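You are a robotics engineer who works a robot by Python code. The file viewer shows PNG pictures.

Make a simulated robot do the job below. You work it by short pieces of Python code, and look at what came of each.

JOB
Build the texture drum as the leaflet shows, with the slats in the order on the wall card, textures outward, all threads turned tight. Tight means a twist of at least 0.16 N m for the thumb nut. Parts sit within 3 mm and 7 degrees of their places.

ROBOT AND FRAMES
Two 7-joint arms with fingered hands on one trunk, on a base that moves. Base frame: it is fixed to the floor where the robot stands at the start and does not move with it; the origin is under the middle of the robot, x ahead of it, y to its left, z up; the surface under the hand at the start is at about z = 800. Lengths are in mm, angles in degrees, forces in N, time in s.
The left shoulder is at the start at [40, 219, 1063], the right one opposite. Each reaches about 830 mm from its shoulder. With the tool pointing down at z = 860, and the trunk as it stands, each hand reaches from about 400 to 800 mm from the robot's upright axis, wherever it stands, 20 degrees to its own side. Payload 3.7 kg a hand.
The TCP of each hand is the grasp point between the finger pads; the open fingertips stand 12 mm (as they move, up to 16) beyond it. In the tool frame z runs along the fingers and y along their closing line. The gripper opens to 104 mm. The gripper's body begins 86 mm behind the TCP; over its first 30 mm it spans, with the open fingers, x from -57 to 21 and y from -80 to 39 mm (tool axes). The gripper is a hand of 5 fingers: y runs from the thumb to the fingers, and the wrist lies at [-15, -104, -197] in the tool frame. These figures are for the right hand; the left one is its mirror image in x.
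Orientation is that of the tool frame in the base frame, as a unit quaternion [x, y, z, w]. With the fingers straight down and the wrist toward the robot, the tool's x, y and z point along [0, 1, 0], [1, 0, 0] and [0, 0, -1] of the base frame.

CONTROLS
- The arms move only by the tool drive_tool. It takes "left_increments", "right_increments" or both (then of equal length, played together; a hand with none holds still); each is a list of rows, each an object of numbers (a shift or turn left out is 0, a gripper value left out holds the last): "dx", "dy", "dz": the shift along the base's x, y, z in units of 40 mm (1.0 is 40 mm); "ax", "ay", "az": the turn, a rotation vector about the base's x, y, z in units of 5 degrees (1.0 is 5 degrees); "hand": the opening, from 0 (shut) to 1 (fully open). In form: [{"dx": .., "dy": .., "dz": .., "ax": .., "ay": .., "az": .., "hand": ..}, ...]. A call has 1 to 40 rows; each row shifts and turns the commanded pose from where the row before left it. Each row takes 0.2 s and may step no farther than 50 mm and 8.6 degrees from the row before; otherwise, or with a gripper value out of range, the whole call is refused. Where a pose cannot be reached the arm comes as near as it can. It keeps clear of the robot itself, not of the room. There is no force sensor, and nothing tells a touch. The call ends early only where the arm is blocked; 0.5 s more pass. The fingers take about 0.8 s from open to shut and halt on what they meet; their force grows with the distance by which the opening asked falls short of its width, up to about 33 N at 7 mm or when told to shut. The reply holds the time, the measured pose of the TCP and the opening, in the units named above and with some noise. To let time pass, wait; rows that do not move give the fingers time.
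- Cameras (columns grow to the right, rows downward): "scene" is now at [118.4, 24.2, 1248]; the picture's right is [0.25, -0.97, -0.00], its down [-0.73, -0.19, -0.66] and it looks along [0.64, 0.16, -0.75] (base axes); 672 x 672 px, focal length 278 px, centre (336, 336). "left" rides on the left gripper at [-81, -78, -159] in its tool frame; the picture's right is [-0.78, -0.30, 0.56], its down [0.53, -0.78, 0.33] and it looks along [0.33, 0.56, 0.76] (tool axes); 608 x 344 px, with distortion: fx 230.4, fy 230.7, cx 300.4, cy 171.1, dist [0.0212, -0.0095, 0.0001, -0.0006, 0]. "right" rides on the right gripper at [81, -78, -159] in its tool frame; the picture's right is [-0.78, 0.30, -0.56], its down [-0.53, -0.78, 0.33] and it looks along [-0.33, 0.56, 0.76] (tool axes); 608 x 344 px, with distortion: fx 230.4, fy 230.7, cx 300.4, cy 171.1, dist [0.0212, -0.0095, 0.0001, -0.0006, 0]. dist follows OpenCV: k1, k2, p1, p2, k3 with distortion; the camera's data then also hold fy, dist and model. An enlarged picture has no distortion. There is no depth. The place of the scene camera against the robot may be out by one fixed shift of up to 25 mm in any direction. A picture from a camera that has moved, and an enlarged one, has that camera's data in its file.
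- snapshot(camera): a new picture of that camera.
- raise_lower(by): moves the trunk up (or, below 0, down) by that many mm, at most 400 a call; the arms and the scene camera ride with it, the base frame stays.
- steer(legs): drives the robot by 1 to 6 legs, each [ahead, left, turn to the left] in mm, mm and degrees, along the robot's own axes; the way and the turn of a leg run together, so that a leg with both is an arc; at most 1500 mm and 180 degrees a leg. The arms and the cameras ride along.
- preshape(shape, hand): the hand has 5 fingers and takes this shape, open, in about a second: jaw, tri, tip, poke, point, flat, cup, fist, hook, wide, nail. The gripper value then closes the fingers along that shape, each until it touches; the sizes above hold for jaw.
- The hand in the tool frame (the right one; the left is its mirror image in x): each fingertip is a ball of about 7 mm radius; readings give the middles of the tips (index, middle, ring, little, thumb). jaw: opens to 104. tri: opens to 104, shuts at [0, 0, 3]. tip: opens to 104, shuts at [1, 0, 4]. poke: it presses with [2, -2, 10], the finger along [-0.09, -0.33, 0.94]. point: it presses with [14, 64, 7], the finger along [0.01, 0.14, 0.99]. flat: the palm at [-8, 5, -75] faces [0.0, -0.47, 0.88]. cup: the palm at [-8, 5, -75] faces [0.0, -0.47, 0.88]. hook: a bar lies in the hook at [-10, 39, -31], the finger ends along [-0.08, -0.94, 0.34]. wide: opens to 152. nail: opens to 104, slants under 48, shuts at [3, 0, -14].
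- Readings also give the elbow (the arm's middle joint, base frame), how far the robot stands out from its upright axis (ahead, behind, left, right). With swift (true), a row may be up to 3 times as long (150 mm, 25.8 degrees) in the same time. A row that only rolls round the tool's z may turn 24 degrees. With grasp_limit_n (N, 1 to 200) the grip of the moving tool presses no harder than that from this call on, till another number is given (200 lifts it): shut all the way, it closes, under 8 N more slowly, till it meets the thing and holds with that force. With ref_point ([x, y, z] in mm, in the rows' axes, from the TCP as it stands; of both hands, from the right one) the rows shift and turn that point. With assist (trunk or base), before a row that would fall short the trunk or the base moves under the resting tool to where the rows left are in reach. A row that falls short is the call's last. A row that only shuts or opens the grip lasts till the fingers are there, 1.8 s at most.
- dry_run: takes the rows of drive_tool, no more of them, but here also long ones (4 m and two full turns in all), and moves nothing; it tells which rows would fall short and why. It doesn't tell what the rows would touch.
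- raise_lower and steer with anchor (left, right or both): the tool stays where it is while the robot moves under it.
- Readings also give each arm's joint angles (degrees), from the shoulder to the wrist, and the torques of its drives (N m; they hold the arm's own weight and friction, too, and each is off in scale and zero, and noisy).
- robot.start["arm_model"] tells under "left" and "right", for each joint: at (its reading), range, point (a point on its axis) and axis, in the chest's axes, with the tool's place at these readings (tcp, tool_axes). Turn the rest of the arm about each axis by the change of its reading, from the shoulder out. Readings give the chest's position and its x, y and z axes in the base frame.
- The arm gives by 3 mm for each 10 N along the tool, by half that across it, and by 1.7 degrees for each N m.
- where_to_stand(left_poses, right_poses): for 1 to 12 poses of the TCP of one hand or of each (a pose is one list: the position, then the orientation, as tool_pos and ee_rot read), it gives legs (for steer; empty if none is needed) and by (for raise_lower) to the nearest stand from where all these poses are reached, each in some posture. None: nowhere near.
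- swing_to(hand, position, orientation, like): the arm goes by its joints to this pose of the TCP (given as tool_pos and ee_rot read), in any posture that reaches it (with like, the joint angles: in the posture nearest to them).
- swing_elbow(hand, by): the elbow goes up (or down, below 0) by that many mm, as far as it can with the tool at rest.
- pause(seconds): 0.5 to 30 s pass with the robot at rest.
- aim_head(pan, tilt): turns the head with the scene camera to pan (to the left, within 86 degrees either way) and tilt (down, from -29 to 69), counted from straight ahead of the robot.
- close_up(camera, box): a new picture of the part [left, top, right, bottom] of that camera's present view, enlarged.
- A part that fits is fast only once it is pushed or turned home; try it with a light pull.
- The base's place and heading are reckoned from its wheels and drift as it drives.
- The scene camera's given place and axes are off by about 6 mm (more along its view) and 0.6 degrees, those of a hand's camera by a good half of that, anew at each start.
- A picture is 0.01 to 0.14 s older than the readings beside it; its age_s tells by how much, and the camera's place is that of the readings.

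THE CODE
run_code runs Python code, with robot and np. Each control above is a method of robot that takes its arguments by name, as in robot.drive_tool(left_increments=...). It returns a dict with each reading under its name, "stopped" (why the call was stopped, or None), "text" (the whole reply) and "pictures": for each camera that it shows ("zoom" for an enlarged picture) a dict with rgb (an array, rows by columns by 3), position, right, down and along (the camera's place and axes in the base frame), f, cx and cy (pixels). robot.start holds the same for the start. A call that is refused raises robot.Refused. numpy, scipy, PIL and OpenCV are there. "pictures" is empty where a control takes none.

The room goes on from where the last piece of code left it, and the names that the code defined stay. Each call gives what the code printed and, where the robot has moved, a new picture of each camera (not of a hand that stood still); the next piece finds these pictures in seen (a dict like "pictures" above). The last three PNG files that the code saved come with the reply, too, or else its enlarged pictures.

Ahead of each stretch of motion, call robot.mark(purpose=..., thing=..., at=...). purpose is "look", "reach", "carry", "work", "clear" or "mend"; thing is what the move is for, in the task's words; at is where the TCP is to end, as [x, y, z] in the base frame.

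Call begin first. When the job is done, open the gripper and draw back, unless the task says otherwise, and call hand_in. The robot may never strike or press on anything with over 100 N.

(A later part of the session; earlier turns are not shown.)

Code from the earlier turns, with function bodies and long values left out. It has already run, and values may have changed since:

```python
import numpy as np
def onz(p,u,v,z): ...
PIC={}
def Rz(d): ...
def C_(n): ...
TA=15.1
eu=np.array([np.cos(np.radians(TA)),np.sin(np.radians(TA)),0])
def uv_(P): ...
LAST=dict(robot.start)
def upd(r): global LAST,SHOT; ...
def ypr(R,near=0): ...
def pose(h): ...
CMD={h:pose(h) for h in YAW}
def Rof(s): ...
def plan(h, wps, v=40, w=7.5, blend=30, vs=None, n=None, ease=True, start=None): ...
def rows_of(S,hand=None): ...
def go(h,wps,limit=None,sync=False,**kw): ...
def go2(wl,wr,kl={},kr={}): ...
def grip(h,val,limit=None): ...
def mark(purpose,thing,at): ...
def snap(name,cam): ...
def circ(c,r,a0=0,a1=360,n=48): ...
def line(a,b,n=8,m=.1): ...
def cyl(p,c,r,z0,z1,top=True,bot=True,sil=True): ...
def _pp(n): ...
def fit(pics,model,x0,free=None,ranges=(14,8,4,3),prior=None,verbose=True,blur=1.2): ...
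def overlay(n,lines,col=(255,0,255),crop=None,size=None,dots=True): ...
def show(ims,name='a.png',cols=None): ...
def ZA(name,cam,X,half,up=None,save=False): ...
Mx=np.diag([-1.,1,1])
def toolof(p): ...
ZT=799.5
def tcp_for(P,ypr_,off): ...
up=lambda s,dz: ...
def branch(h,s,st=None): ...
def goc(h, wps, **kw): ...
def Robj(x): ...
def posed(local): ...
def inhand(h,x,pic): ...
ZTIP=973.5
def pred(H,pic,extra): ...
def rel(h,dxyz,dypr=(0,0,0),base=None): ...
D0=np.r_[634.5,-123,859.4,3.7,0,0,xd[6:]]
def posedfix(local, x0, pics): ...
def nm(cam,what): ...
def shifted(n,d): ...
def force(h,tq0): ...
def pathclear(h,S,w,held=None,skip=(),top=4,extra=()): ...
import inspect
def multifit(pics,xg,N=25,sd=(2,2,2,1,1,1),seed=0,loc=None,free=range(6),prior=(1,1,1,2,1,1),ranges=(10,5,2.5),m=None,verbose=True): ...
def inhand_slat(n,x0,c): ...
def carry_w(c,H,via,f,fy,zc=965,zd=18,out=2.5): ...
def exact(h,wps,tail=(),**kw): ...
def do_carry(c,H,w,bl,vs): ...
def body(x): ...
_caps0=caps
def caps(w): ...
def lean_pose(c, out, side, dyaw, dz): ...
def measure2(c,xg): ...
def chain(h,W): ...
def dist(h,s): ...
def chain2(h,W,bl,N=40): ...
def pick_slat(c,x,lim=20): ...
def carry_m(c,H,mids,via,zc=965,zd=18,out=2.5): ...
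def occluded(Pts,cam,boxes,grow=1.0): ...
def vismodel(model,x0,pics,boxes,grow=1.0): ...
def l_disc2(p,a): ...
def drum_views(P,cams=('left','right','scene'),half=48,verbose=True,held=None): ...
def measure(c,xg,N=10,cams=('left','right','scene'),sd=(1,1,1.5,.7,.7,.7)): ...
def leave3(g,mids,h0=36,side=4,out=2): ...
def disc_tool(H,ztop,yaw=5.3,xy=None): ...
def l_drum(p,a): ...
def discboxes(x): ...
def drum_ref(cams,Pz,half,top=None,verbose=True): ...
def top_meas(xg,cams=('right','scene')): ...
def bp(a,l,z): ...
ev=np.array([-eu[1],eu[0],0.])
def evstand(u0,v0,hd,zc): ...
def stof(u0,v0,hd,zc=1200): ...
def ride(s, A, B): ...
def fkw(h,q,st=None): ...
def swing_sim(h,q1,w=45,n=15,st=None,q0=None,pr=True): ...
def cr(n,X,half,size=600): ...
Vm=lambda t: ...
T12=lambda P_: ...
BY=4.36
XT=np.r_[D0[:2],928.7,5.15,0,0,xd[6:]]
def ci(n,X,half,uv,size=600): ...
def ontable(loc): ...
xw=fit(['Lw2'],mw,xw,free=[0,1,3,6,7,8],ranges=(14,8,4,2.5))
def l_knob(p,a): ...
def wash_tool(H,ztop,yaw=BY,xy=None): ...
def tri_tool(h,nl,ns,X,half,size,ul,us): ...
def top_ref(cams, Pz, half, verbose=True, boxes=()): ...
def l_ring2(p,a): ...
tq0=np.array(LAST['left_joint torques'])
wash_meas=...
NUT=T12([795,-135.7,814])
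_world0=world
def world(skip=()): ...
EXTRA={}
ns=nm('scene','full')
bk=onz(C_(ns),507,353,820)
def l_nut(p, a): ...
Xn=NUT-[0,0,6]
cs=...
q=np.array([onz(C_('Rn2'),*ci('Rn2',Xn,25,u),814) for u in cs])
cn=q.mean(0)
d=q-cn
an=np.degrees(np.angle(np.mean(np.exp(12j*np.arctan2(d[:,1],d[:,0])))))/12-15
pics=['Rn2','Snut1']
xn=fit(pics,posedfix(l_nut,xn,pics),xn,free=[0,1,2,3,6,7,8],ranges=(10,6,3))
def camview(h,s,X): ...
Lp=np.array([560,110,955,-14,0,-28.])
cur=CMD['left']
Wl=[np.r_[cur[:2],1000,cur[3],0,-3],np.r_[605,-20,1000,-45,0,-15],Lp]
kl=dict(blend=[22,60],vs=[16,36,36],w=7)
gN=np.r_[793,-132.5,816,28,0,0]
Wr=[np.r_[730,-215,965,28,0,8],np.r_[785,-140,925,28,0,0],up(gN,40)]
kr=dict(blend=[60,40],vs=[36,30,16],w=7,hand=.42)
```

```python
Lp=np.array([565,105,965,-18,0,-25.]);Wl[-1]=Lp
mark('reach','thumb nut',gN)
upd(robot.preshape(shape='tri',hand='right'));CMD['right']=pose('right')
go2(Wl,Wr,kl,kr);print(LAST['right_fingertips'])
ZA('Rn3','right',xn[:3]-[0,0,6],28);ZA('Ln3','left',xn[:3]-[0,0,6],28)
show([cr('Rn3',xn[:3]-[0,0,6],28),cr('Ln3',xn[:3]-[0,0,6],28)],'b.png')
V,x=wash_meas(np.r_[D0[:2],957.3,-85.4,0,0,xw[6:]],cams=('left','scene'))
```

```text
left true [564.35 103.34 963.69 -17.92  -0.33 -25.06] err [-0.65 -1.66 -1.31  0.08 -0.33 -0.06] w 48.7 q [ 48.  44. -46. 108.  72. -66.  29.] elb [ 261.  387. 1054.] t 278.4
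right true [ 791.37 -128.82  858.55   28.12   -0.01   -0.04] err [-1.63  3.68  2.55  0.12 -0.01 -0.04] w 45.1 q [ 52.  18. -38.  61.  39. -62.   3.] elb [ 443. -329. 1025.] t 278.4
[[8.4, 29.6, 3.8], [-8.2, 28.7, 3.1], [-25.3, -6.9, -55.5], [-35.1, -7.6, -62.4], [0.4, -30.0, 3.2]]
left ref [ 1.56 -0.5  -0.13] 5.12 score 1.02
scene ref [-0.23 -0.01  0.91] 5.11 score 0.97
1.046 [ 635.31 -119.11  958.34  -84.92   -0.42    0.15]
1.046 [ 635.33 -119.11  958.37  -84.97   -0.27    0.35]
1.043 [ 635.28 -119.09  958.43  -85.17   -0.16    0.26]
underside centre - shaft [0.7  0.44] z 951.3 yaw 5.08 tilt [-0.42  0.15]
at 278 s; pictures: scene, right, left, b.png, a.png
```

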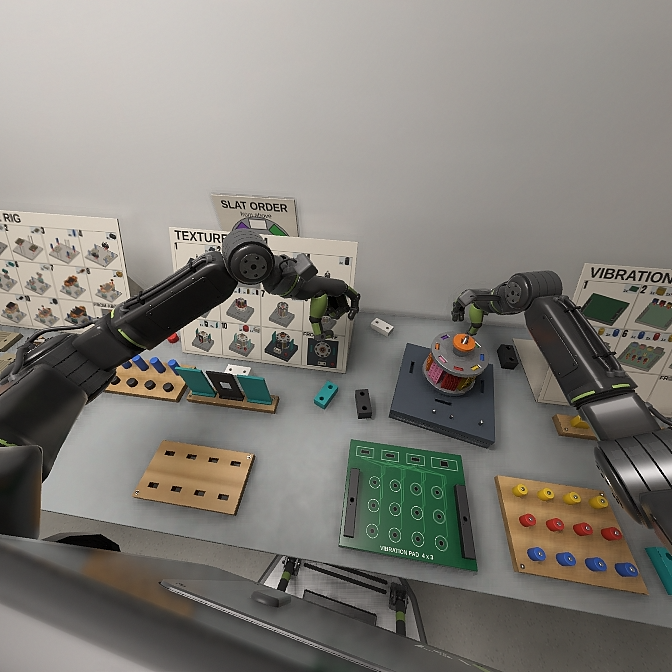

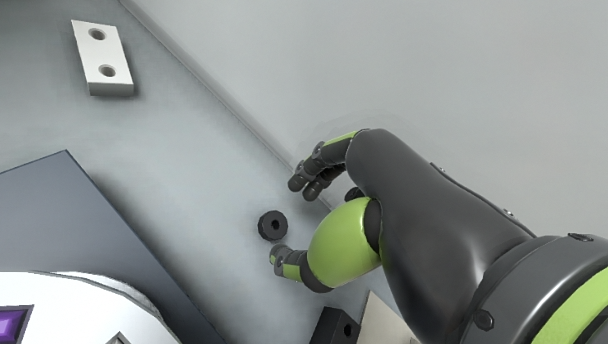

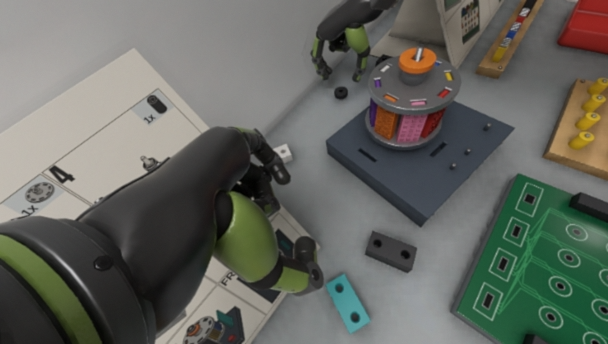

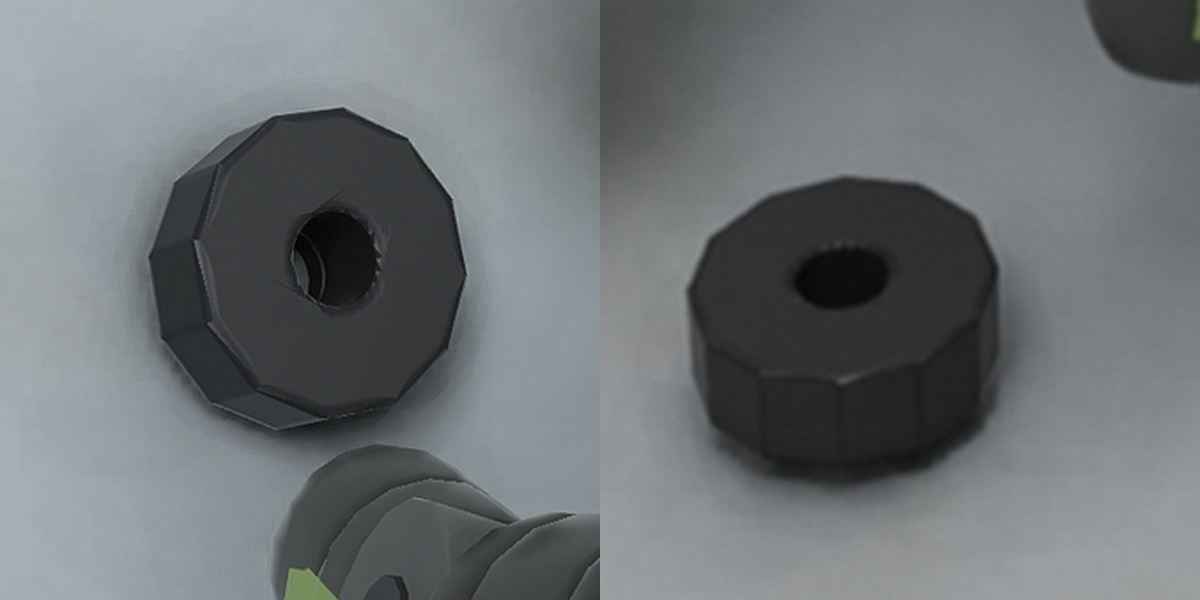

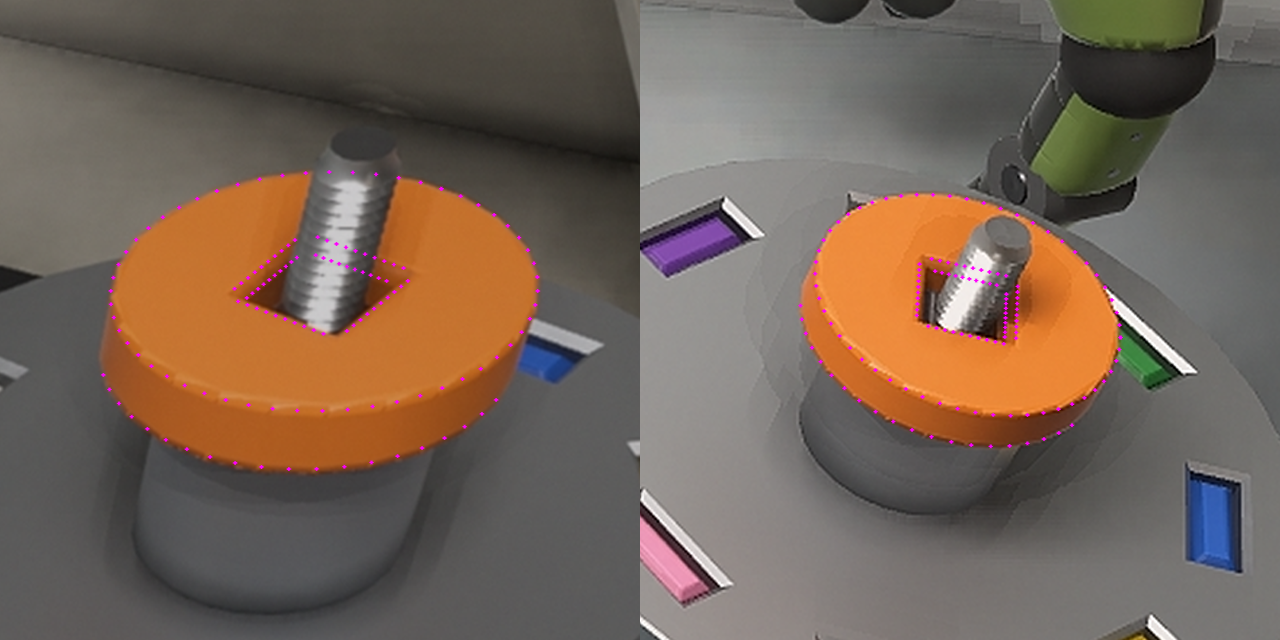

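```python
XW=x.copy();XW[:2]=D0[:2];XW[4:6]=0
pics=['Rn2','Rn3','Ln3'];xg=xn.copy();xg[:3]=[793,-132,816]
xn2=multifit(pics,xg,N=20,sd=(1.5,1.5,1.5,1,0,0),free=[0,1,2,3,6,7,8],m=posedfix(l_nut,xg,pics),prior=(5,5,5,3,1,1),ranges=(24,12,6,3));print(xn2)
xn3=fit(['Rn3'],posedfix(l_nut,xn2,['Rn3']),xn2,free=[0,1,3],ranges=(12,6,3));xn4=fit(['Rn3'],posedfix(l_nut,xn2,['Rn3']),xn3,free=[0,1,2,3],ranges=(6,3))
show([overlay(k,posed(l_nut)(xn2,C_(k)),crop=40) for k in pics],'a.png')
```

```text
0.722 [ 795.47 -131.19  814.53    0.34    0.      0.  ]
0.718 [ 795.49 -131.11  814.61    0.43    0.      0.  ]
0.702 [ 795.45 -131.28  814.52    0.07    0.      0.  ]
[ 795.47 -131.19  814.53    0.34    0.      0.     14.49   11.89    4.1 ]
fit [ 795.67 -131.92  814.53   -1.15    0.      0.     14.49   11.89    4.1 ] n 83 med 1.06 in 0.67
fit [ 795.5  -131.91  814.99   -1.52    0.      0.     14.49   11.89    4.1 ] n 82 med 0.96 in 0.7
at 278 s; pictures: a.png
```

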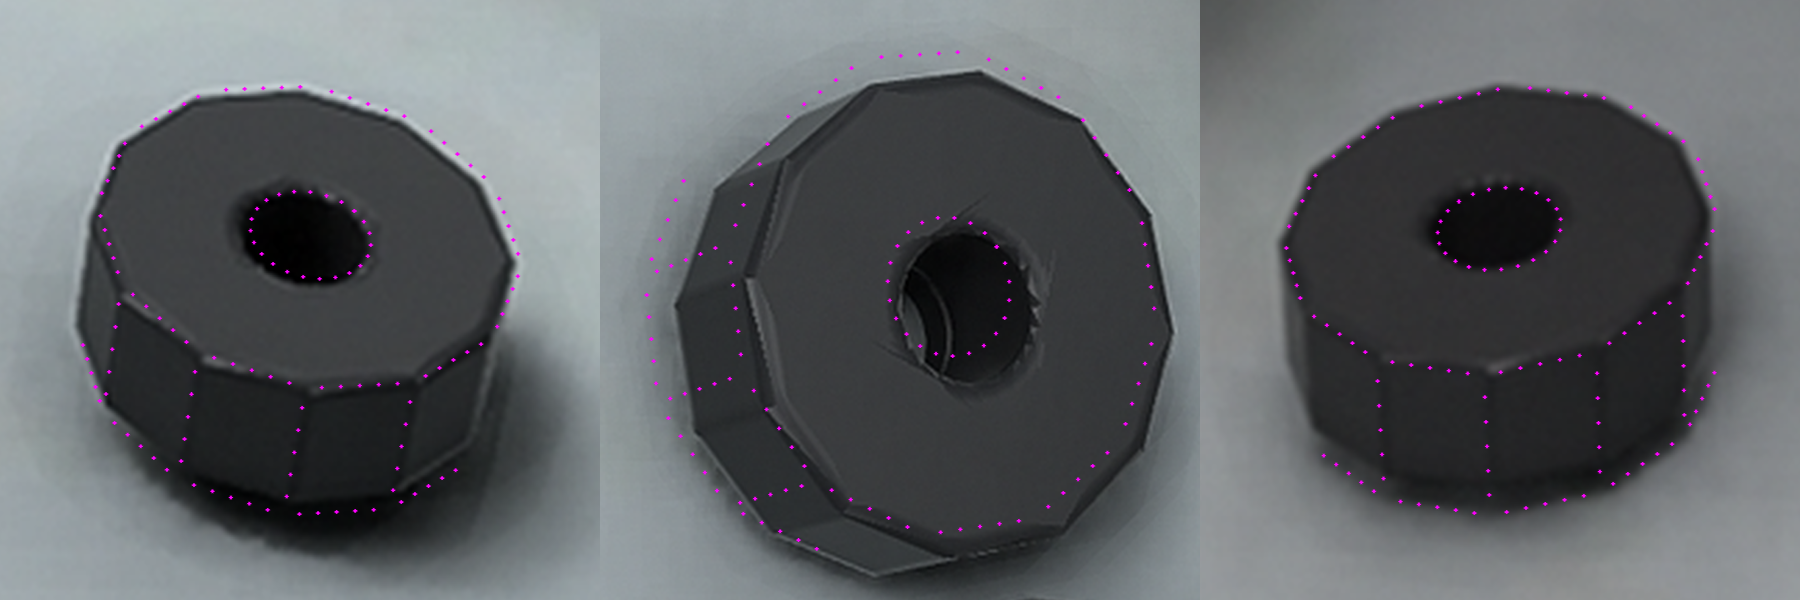

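```python
ND=np.array([14.4,10.,4.3]);xg=np.r_[xn3[:6],ND]
def nutfit(n,xg,free=(0,1,2,3),sd=(1,1,1,2,1,1),prior=(3,3,2,4,3,3),N=14,**k):
    pics=n if isinstance(n,list) else [n]
    return multifit(pics,xg,N=N,sd=sd,free=list(free),m=posedfix(l_nut,xg,pics),prior=prior,ranges=(24,12,6,3),**k)
xn=nutfit('Rn3',xg);show([overlay('Rn3',posed(l_nut)(xn,C_('Rn3')),crop=40)],'b.png')
g=tcp_for(np.r_[xn[:2],815-4.6],(xn[3]+28.5,0,0),(0,0,3.4));print(g,pathclear('right',np.array([g,up(g,40)]),44,skip=('table',),top=4))
```

```text
0.953 [ 795.7  -132.86  814.53    2.79    0.      0.  ]
0.951 [ 795.7  -132.86  814.51    2.83    0.      0.  ]
0.95 [ 795.66 -132.85  814.6     2.74    0.      0.  ]
[ 795.7  -132.86  813.8    31.29    0.      0.  ] [(11.4, 'wash1', 18, 0.0), (16.2, 'wash0', 18, 0.0), (19.9, 'wall', 2, 0.0), (21.6, 'hub1', 18, 0.0)]
at 278 s; pictures: b.png
```

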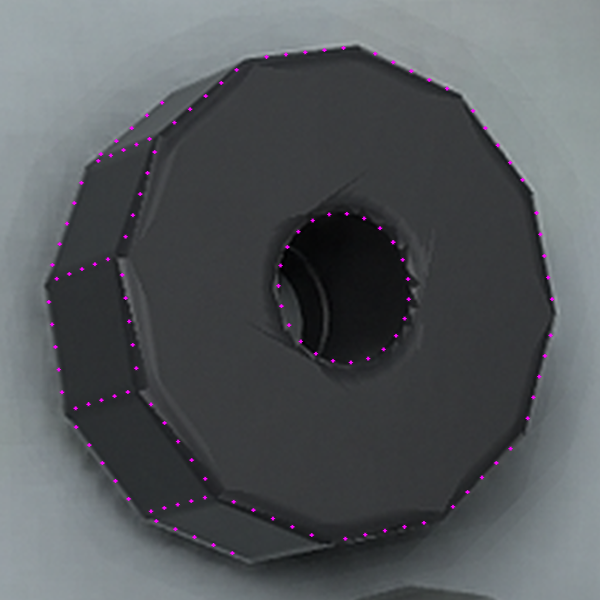

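```python
g[3]=30.;goc('right',[up(g,14),up(g,1)],v=13,vs=[13,6],blend=3)
n=nm('right','nut');ZA(n,'right',xn[:3]-[0,0,5],30);x=nutfit(n,xn,sd=(1.5,1.5,1,1,0,0));print(inhand('right',x,n)[0],LAST['right_fingertips'])
nl=nm('left','nut');ZA(nl,'left',xn[:3],40)
show([overlay(n,posed(l_nut)(x,C_(n)),crop=150,size=700),cr(nl,xn[:3],40,700)],'a.png')
```

```text
right true [ 796.19 -133.47  814.91   29.86   -0.34    0.02] err [-1.14  3.08  2.66 -0.03 -0.34 -0.02] w 45.1 q [ 52.  16. -38.  52.  41. -55.  -4.] elb [ 444. -321. 1022.] t 279.9
   miss [ 0.49 -0.61  0.11 -0.14 -0.34  0.02]
0.986 [ 795.33 -133.61  814.64    2.67    0.      0.  ]
0.983 [ 795.3  -133.61  814.68    2.62    0.      0.  ]
0.983 [ 795.31 -133.61  814.67    2.62    0.      0.  ]
[ 0.31 -0.82  0.28] [[8.4, 29.6, 3.8], [-8.2, 28.7, 3.1], [-25.3, -6.9, -55.5], [-35.1, -7.6, -62.4], [0.4, -30.0, 3.2]]
at 280 s; pictures: scene, right, a.png
```

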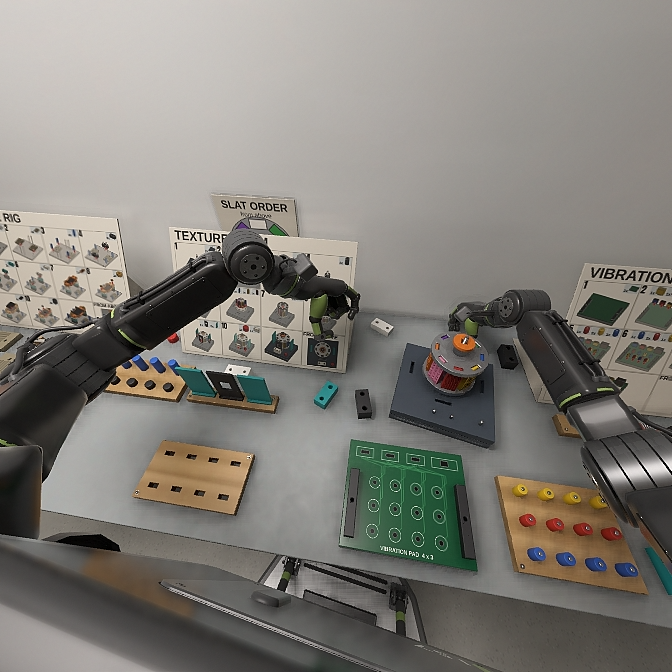

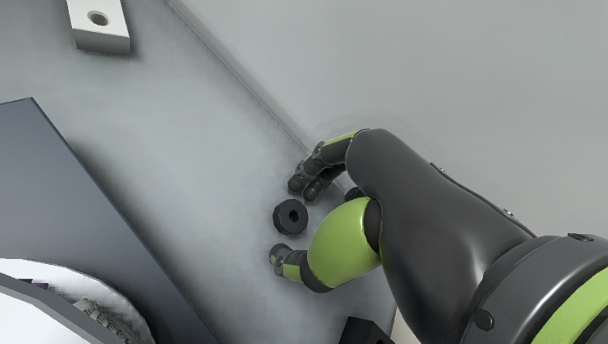

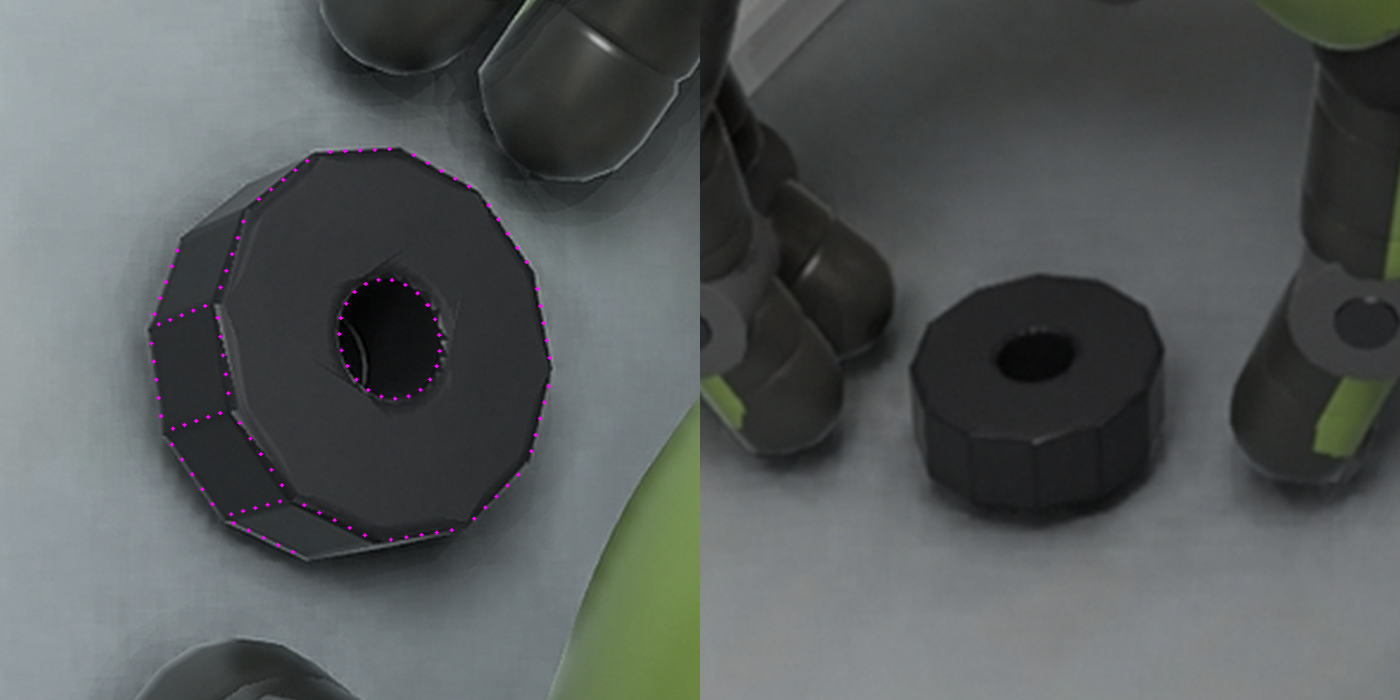

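```python
go('right',[rel('right',[0,0,-1.5])],v=3);grip('right',0,limit=14)
n=nm('right','nut');ZA(n,'right',xn[:3]-[0,0,5],30);x=nutfit(n,x,free=range(6),sd=(.7,.7,.7,3,1,1),N=20);HN=inhand('right',x,n);print(HN[0])
show([overlay(n,posed(l_nut)(x,C_(n)),crop=150,size=700)],'a.png')
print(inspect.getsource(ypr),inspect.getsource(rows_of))
```

```text
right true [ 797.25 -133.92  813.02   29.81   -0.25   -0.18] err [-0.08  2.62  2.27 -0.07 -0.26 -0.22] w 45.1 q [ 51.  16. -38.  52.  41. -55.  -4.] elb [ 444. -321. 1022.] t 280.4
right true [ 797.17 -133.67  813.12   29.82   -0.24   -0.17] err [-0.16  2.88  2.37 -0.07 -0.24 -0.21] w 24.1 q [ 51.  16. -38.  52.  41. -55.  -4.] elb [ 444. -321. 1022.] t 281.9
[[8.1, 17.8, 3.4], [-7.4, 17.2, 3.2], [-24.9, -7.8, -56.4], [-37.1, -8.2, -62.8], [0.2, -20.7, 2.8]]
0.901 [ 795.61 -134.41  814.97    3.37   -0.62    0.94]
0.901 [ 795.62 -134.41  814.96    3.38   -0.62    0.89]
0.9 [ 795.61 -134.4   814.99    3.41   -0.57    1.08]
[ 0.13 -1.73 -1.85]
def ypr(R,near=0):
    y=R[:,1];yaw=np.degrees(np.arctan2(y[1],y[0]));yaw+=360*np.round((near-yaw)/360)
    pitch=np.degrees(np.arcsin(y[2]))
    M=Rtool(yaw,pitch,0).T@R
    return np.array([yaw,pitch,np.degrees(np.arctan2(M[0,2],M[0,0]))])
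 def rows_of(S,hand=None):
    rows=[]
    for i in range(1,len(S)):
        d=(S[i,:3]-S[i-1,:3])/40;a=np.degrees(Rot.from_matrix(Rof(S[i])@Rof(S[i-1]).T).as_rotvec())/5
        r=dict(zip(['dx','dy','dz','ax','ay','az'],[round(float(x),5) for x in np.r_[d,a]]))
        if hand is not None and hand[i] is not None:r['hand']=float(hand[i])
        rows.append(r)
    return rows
at 282 s; pictures: scene, right, a.png
```

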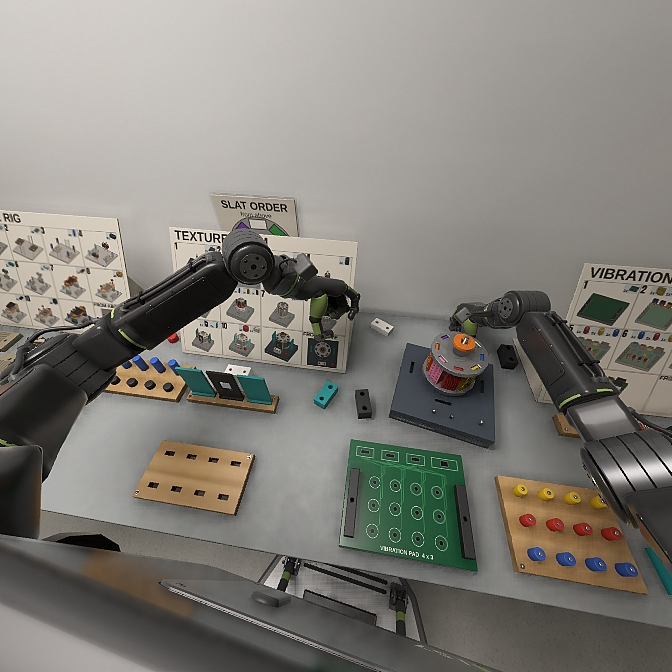

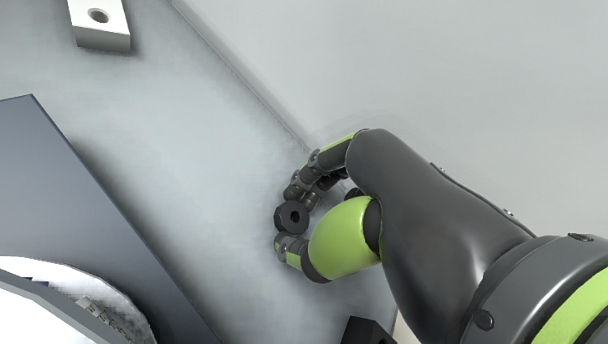

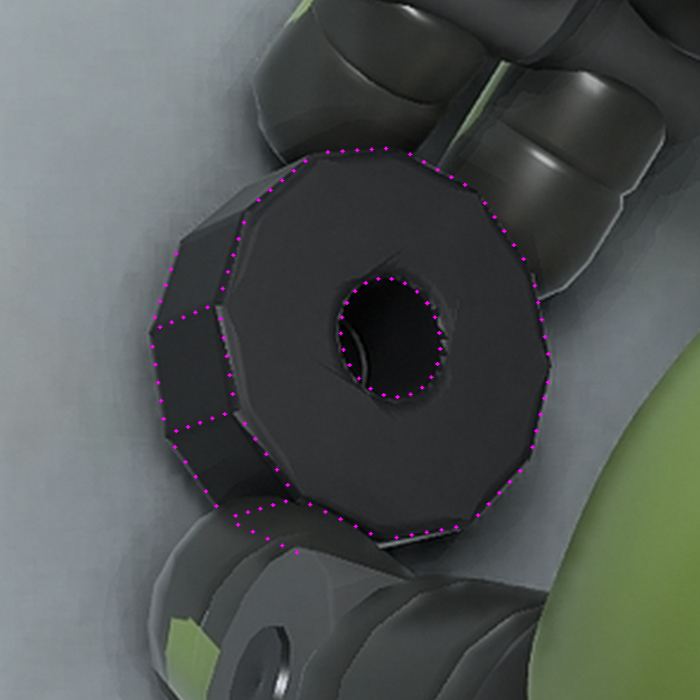

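```python
def nut_tool(yaw,ztop,xy=None,off=None):
    return tcp_for(np.r_[D0[:2] if xy is None else xy,ztop],(yaw,0,0),HN[0] if off is None else off)
cur=CMD['right']
for y0 in(100,120,140,160):
    p=nut_tool(y0,ZTIP+15+7);W=[up(cur,20),np.r_[cur[:2],960,32,0,0],np.r_[750,-130,1015,50,0,0],up(p,14),p]
    S,_=plan('right',W,blend=[5,60,50,10],w=8)
    print(y0,chain2('right',W,[5,60,50,10]),pathclear('right',S,24,skip=('table',),top=4))
    for y1 in(-60,-90,-110,-130):
        Wt=[nut_tool(y_,985) for y_ in np.linspace(y0,y1,12)]
        print('    ',y1,chain2('right',W+Wt,[5,60,50,10,1]+[0]*11))
S=np.array([nut_tool(y_,975) for y_ in np.linspace(160,-130,30)]);print(pathclear('right',S,36,skip=('table','wash','thread','shaft','hub'),top=6))
```

```text
100 (True, 15, 488, '') [(11.6, 'wash1', 18, 0.0), (13.9, 'thread', 3, 14.0), (17.3, 'wash0', 18, 0.0), (19.1, 'top1', 18, 0.0)]
     -60 (True, 35, 376, '')
     -90 (True, 39, 376, '')
     -110 (True, 41, 376, '')
     -130 (True, 41, 376, '')
120 (True, 17, 513, '') [(11.6, 'wash1', 18, 0.0), (13.2, 'thread', 3, 16.0), (17.3, 'wash0', 18, 0.0), (19.1, 'top1', 18, 0.0)]
     -60 (True, 40, 376, '')
     -90 (True, 41, 376, '')
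     -110 (True, 41, 376, '')
     -130 (True, 41, 376, '')
140 (True, 20, 516, '') [(11.6, 'wash1', 18, 0.0), (12.9, 'thread', 3, 19.0), (17.3, 'wash0', 18, 0.0), (19.1, 'top1', 18, 0.0)]
     -60 (True, 41, 376, '')
     -90 (True, 41, 376, '')
     -110 (True, 41, 375, '')
     -130 (True, 41, 376, '')
160 (True, 22, 517, '') [(11.6, 'wash1', 18, 0.0), (13.2, 'thread', 3, 21.0), (17.3, 'wash0', 18, 0.0), (19.1, 'top1', 18, 0.0)]
     -60 (True, 41, 376, '')
     -90 (True, 41, 376, '')
     -110 (True, 41, 376, '')
     -130 (True, 41, 376, '')
[(31.5, 'top0', 6, 0.0), (31.5, 'top1', 6, 0.0), (35.8, 'blueT', 6, 6.5), (35.9, 'greenT', 6, 2.0), (35.9, 'orangeT', 6, 24.4), (35.9, 'pinkT', 6, 19.9)]
at 282 s; pictures: scene
```

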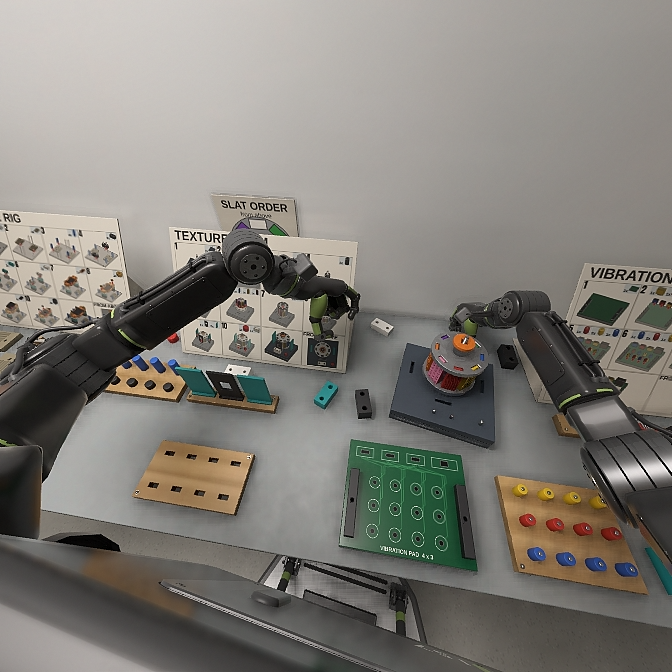

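```python
p=nut_tool(135,ZTIP+15+7);W=[up(cur,20),np.r_[cur[:2],960,32,0,0],np.r_[750,-130,1015,55,0,0],up(p,14),p];kw=dict(blend=[5,60,50,10],vs=[12,36,40,40,10],w=8)
ok,t,S=exact('right',W,**kw);print(t,len(S))
if ok:
    mark('carry','thumb nut',nut_tool(135,ZTIP+13));go('right',W,**kw);print(LAST['right_fingertips'])
    n=nm('right','t');snap(n,'right');x0=pred(HN,n,ND);print(x0[:6])
    def nut_meas(xg,cams=('right','left','scene'),free=range(6),sd=(1.5,1.5,1.5,3,1,1),half=32,N=16,img=True):
        V=top_ref(cams,xg[:3]-[0,0,12],half,verbose=False,boxes=[([*D0[:2],954],[38,38,8],0),([*D0[:2],954],[38,38,8],45)])
        if 'scene' in V:
            pass
        x=nutfit([V[k] for k in cams],xg,free=free,sd=sd,N=N)
        print({k:V[k+'_sh'].round(1) for k in cams});b=x[:3]+Robj(x)@[0,0,-15];print('collar bottom - shaft',b[:2]-D0[:2],'z',round(b[2],2),'top',round(x[2],2),'yaw',round(x[3],1),'tilt',x[4:6])
        if img:show([overlay(V[k],posed(l_nut)(x,_pp(V[k]))+[circ(np.r_[D0[:2],ZTIP],3.1,n=16),circ(XW[:3],20,n=40)],crop=40,size=640) for k in cams],'a.png')
        return V,x
    V,x=nut_meas(x0)
```

```text
every row is in reach 22
right true [ 632.82 -115.43  996.89  134.72   -0.13    0.02] err [-0.64  2.85  3.24 -0.28 -0.13  0.02] w 22.5 q [  72.   24.  -54.   64.  100. -106.  -84.] elb [ 483. -348. 1122.] t 286.5
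[[8.9, 17.6, 3.1], [-9.0, 15.6, 3.4], [-24.7, -4.4, -66.9], [-36.7, -4.9, -71.4], [1.0, -18.5, 2.6]]
[ 633.95 -116.75  998.74  108.27   -0.81   -0.62]
0.458 [ 630.08 -117.13  996.99  114.91   -4.55    0.71]
0.448 [ 629.93 -116.7   996.58  112.91   -2.83   -3.08]
0.313 [ 632.01 -117.44  997.89  104.77   -4.19   -8.52]
{'right': array([4.1, 0.9, 1.9]), 'left': array([ 1.5, -0.2,  0.1]), 'scene': array([-0.1, -0.1,  0.7])}
collar bottom - shaft [-4.71  1.28] z 982.03 top 996.99 yaw 114.9 tilt [-4.55  0.71]
at 287 s; pictures: scene, right, a.png
```

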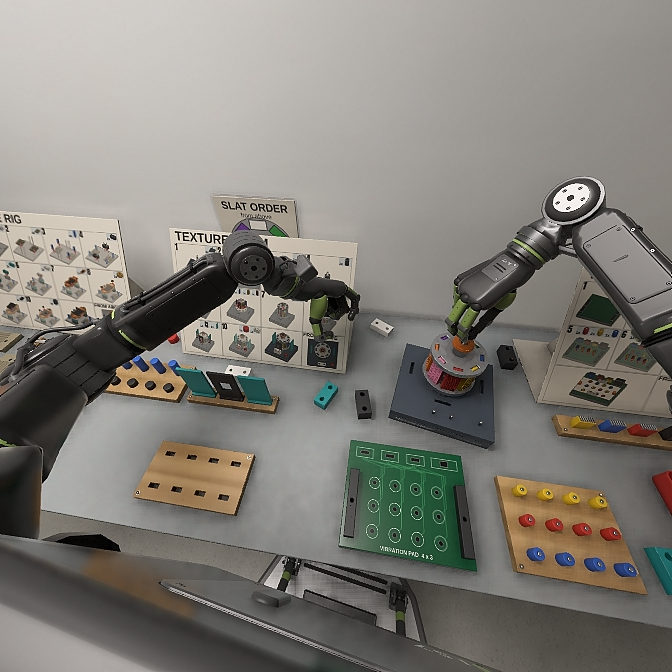

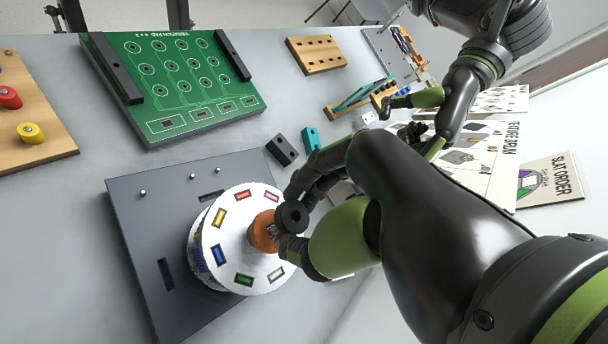

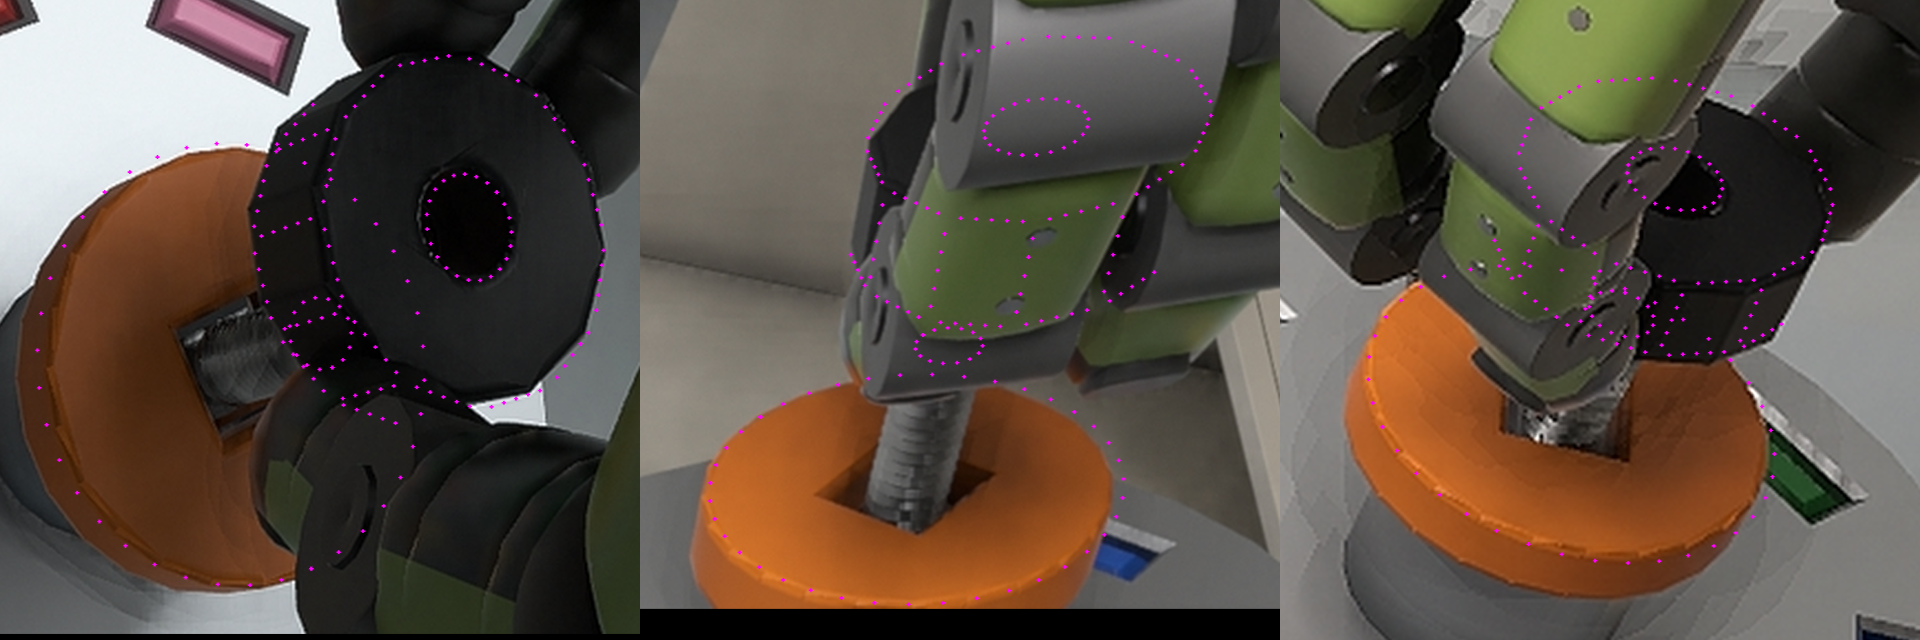

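```python
n=nm('right','nut');ZA(n,'right',x0[:3]-[0,0,5],26)
xr=nutfit(n,x0,free=range(6),sd=(.8,.8,.8,4,2,2),N=30);HN2=inhand('right',xr,n);print('in hand',HN2[0],'was',HN[0])
def l_ref(p,a):
    # top disc with hub foot and washer; origin: disc top centre
    return l_disc2(p,a)+[l+[0,0,29.6] for l in[circ([0,0,-.3],20,n=56)]]+cyl(p,(0,0),13.62,0,1,top=False,sil=False)
def hand_boxes(h):
    t,R=toolof(snap('tmp',h));C=_caps0(26);B=[]
    if h=='left':C=[(np.array(a)@Mx,np.array(b)@Mx,r) for a,b,r in C]
    for a,b,r in C[:16]:
        a=t+R@np.array(a,float);b=t+R@np.array(b,float);d=b-a;l=np.linalg.norm(d);z=d/l;x_=np.cross(z,[.3,.5,.81]);x_/=np.linalg.norm(x_)
        B.append(((a+b)/2,[1.8*r,1.8*r,l+1.6*r],np.c_[x_,np.cross(z,x_),z]))
    return B
def ref_fit(cam,boxes=(),free=(0,1,2,3),N=8):
    nd=nm(cam,'tref');ZA(nd,cam,XT[:3]+[0,0,8],64);B=[([*D0[:2],940],[24,24,19],0),([*D0[:2],940],[24,24,19],45),([*D0[:2],953],[35,35,5],0),([*D0[:2],953],[35,35,5],45)]+list(boxes)
    m=vismodel(posedfix(l_ref,XT,[nd]),XT,[nd],B,0.3)
    d=multifit([nd],XT,N=N,sd=(2,2,1,.3,0,0),free=list(free),m=m,prior=(2,2,2,.4,.3,.3),ranges=(16,8,2.5),verbose=False)
    return d,nd,m
hb=hand_boxes('right')+[(xr[:3]-[0,0,6],[28,28,14],0),(xr[:3]-[0,0,6],[28,28,14],45)]
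d,nd,m=ref_fit('right',hb);d6,_,_=ref_fit('right',hb,free=range(6));print(d[:6]-XT[:6],d6[:6]-XT[:6])
x=xr.copy();x[:3]-=d[:3]-XT[:3];b=x[:3]+Robj(x)@[0,0,-15];print('collar bottom - shaft',b[:2]-D0[:2],'z',round(b[2],2),'tilt',x[4:6])
im=overlay(n,posed(l_nut)(xr,C_(n)),crop=40,size=640);im=(255*(im/255.)**.55).astype(np.uint8)
ds,nds,ms=ref_fit('scene',hb);ns=nm('scene','nut');ZA(ns,'scene',x[:3],25);ps=shifted(ns,ds[:3]-XT[:3])
im2=overlay(ps,posed(l_nut)(x,ps),crop=30,size=640);im2=(255*(im2/255.)**.6).astype(np.uint8)
show([im,overlay(nd,m(d,C_(nd)),crop=20,size=640),im2],'a.png')
```

```text
0.831 [ 633.63 -116.74  999.36  105.95   -2.02    1.06]
0.831 [ 633.63 -116.74  999.37  105.93   -2.05    1.08]
0.831 [ 633.63 -116.73  999.35  105.97   -2.01    1.06]
in hand [ 0.35 -1.5  -2.46] was [ 0.13 -1.73 -1.85]
[ 4.09  0.93  2.02 -0.05  0.    0.  ] [ 4.1   0.88  2.09 -0.05 -0.27  0.1 ]
collar bottom - shaft [-5.34  1.4 ] z 982.35 tilt [-2.02  1.06]
at 287 s; pictures: a.png
```

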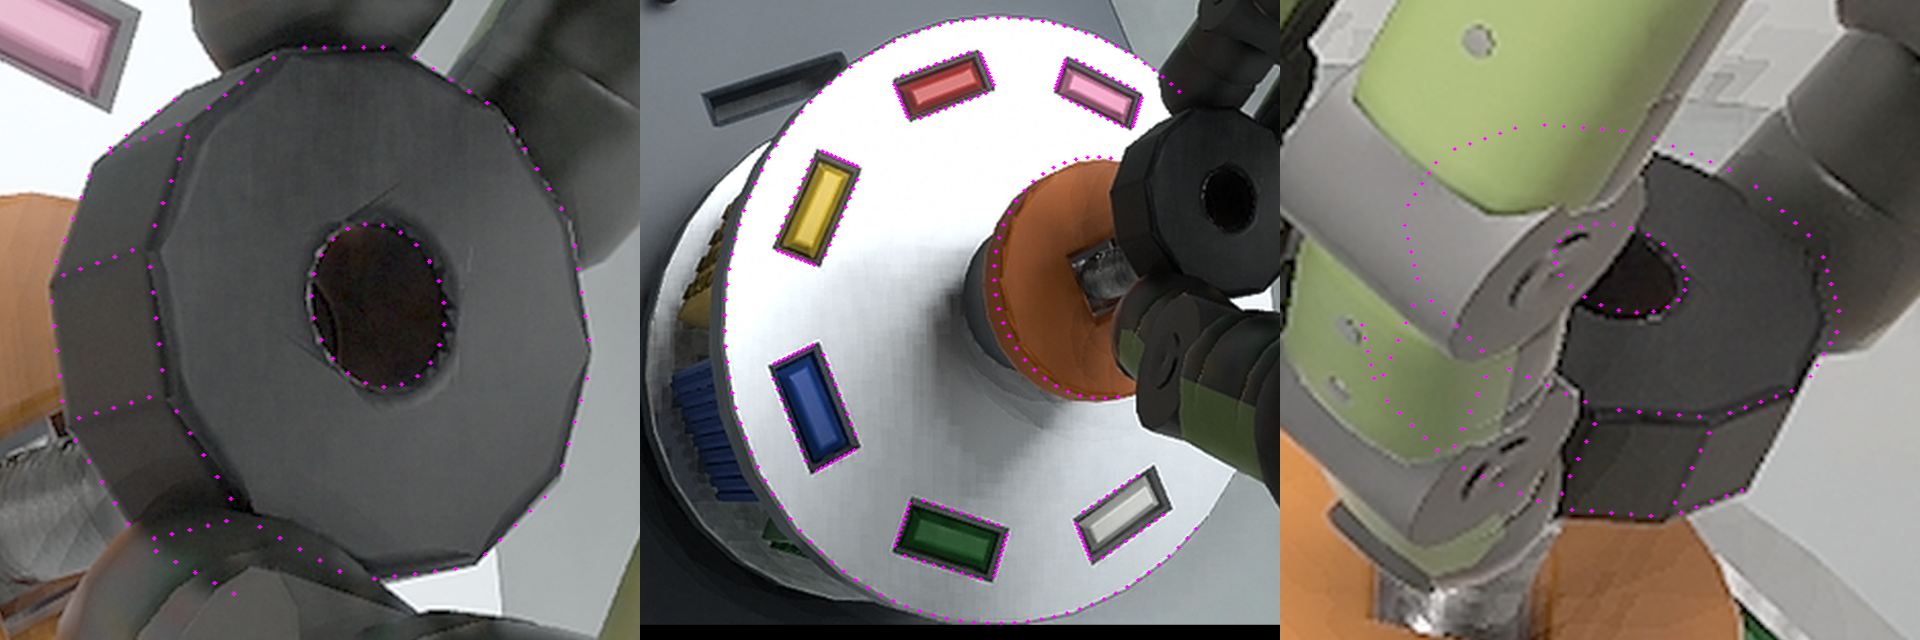

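```python
import inspect
P=np.array([634.6,-119.6,985])
snap('S_n0','scene'); snap('R_n0','right'); snap('L_n0','left')
ZA('Sz_n0','scene',P,60); ZA('Rz_n0','right',P,50); ZA('Lz_n0','left',P,60)
from PIL import Image
def rgb(n): return PIC[n]['rgb']
for n in ['S_n0','R_n0','L_n0','Sz_n0','Rz_n0','Lz_n0']: print(n, rgb(n).shape)
import cv2
def rs(a,h=600): return cv2.resize(a,(int(a.shape[1]*h/a.shape[0]),h),interpolation=cv2.INTER_CUBIC)
Image.fromarray(np.hstack([rs(rgb('Sz_n0')),rs(rgb('Rz_n0')),rs(rgb('Lz_n0'))])).save('a.png')
Image.fromarray(rs(rgb('S_n0'),900)).save('b.png')
Image.fromarray(np.vstack([rs(rgb('R_n0'),500),rs(rgb('L_n0'),500)])).save('c.png')
```

```text
S_n0 (672, 672, 3)
R_n0 (344, 608, 3)
L_n0 (344, 608, 3)
Sz_n0 (1075, 1075, 3)
Rz_n0 (830, 1459, 3)
Lz_n0 (830, 1459, 3)
at 287 s; pictures: b.png, c.png
```

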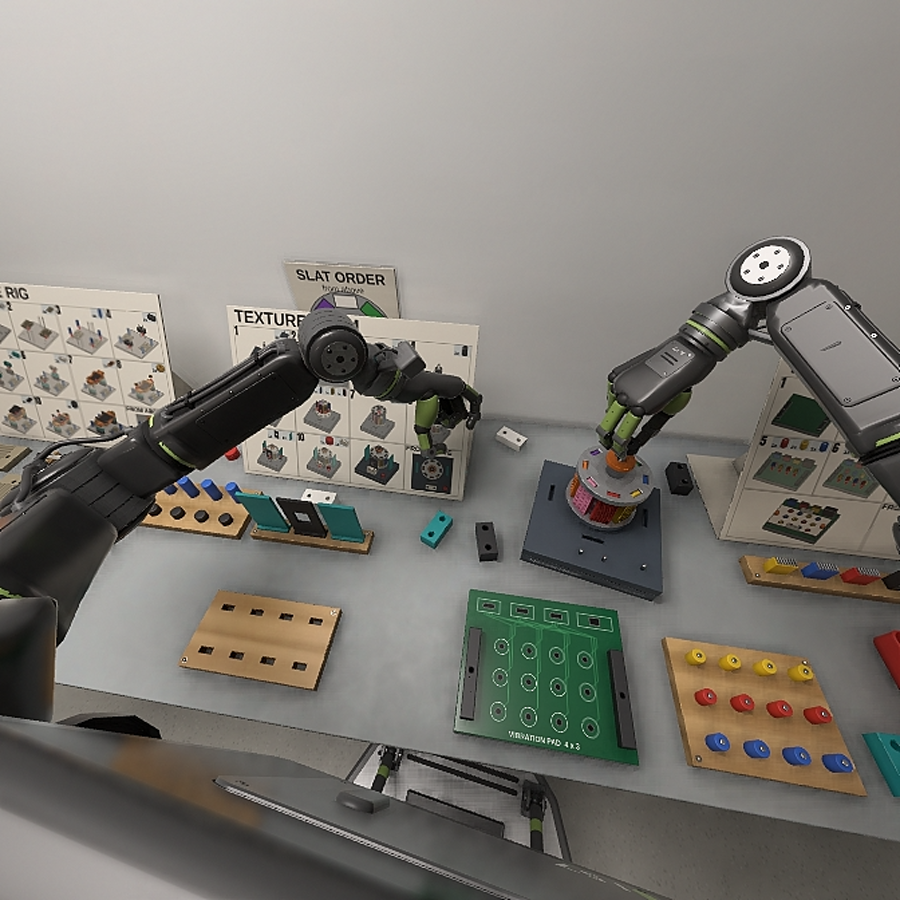

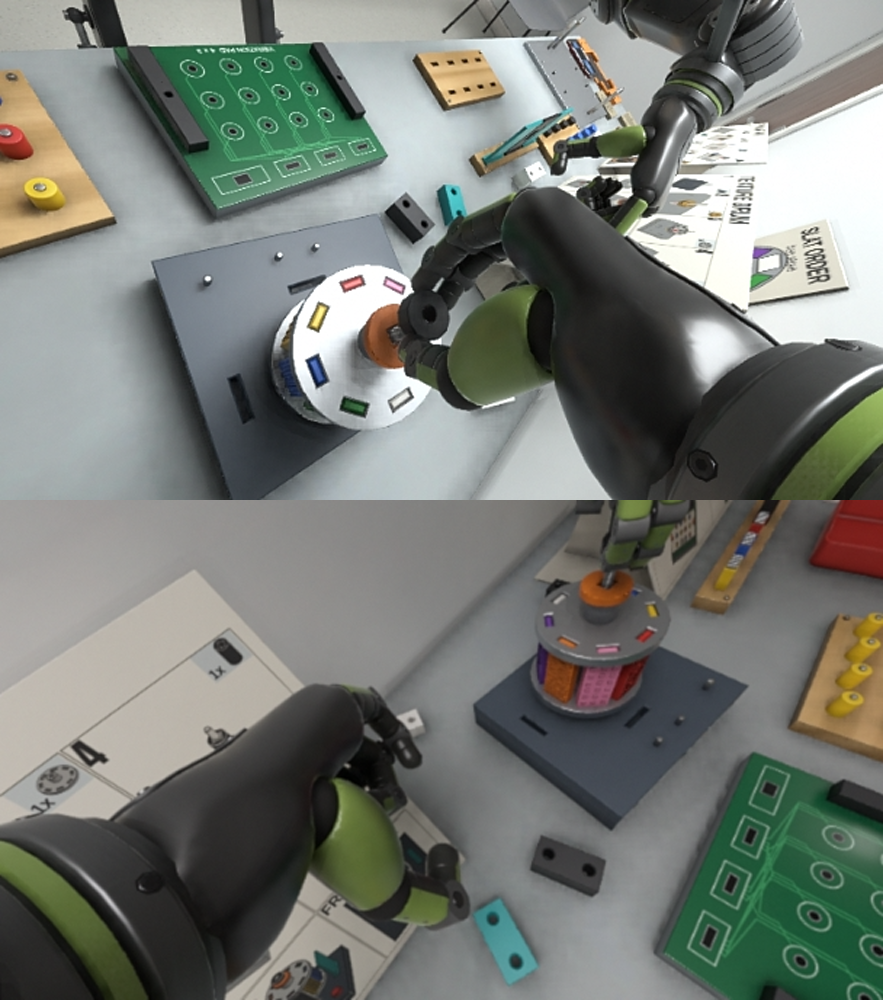

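View /tmp/a.png

```text
The path /tmp/a.png does not exist. Please provide a valid path.
```

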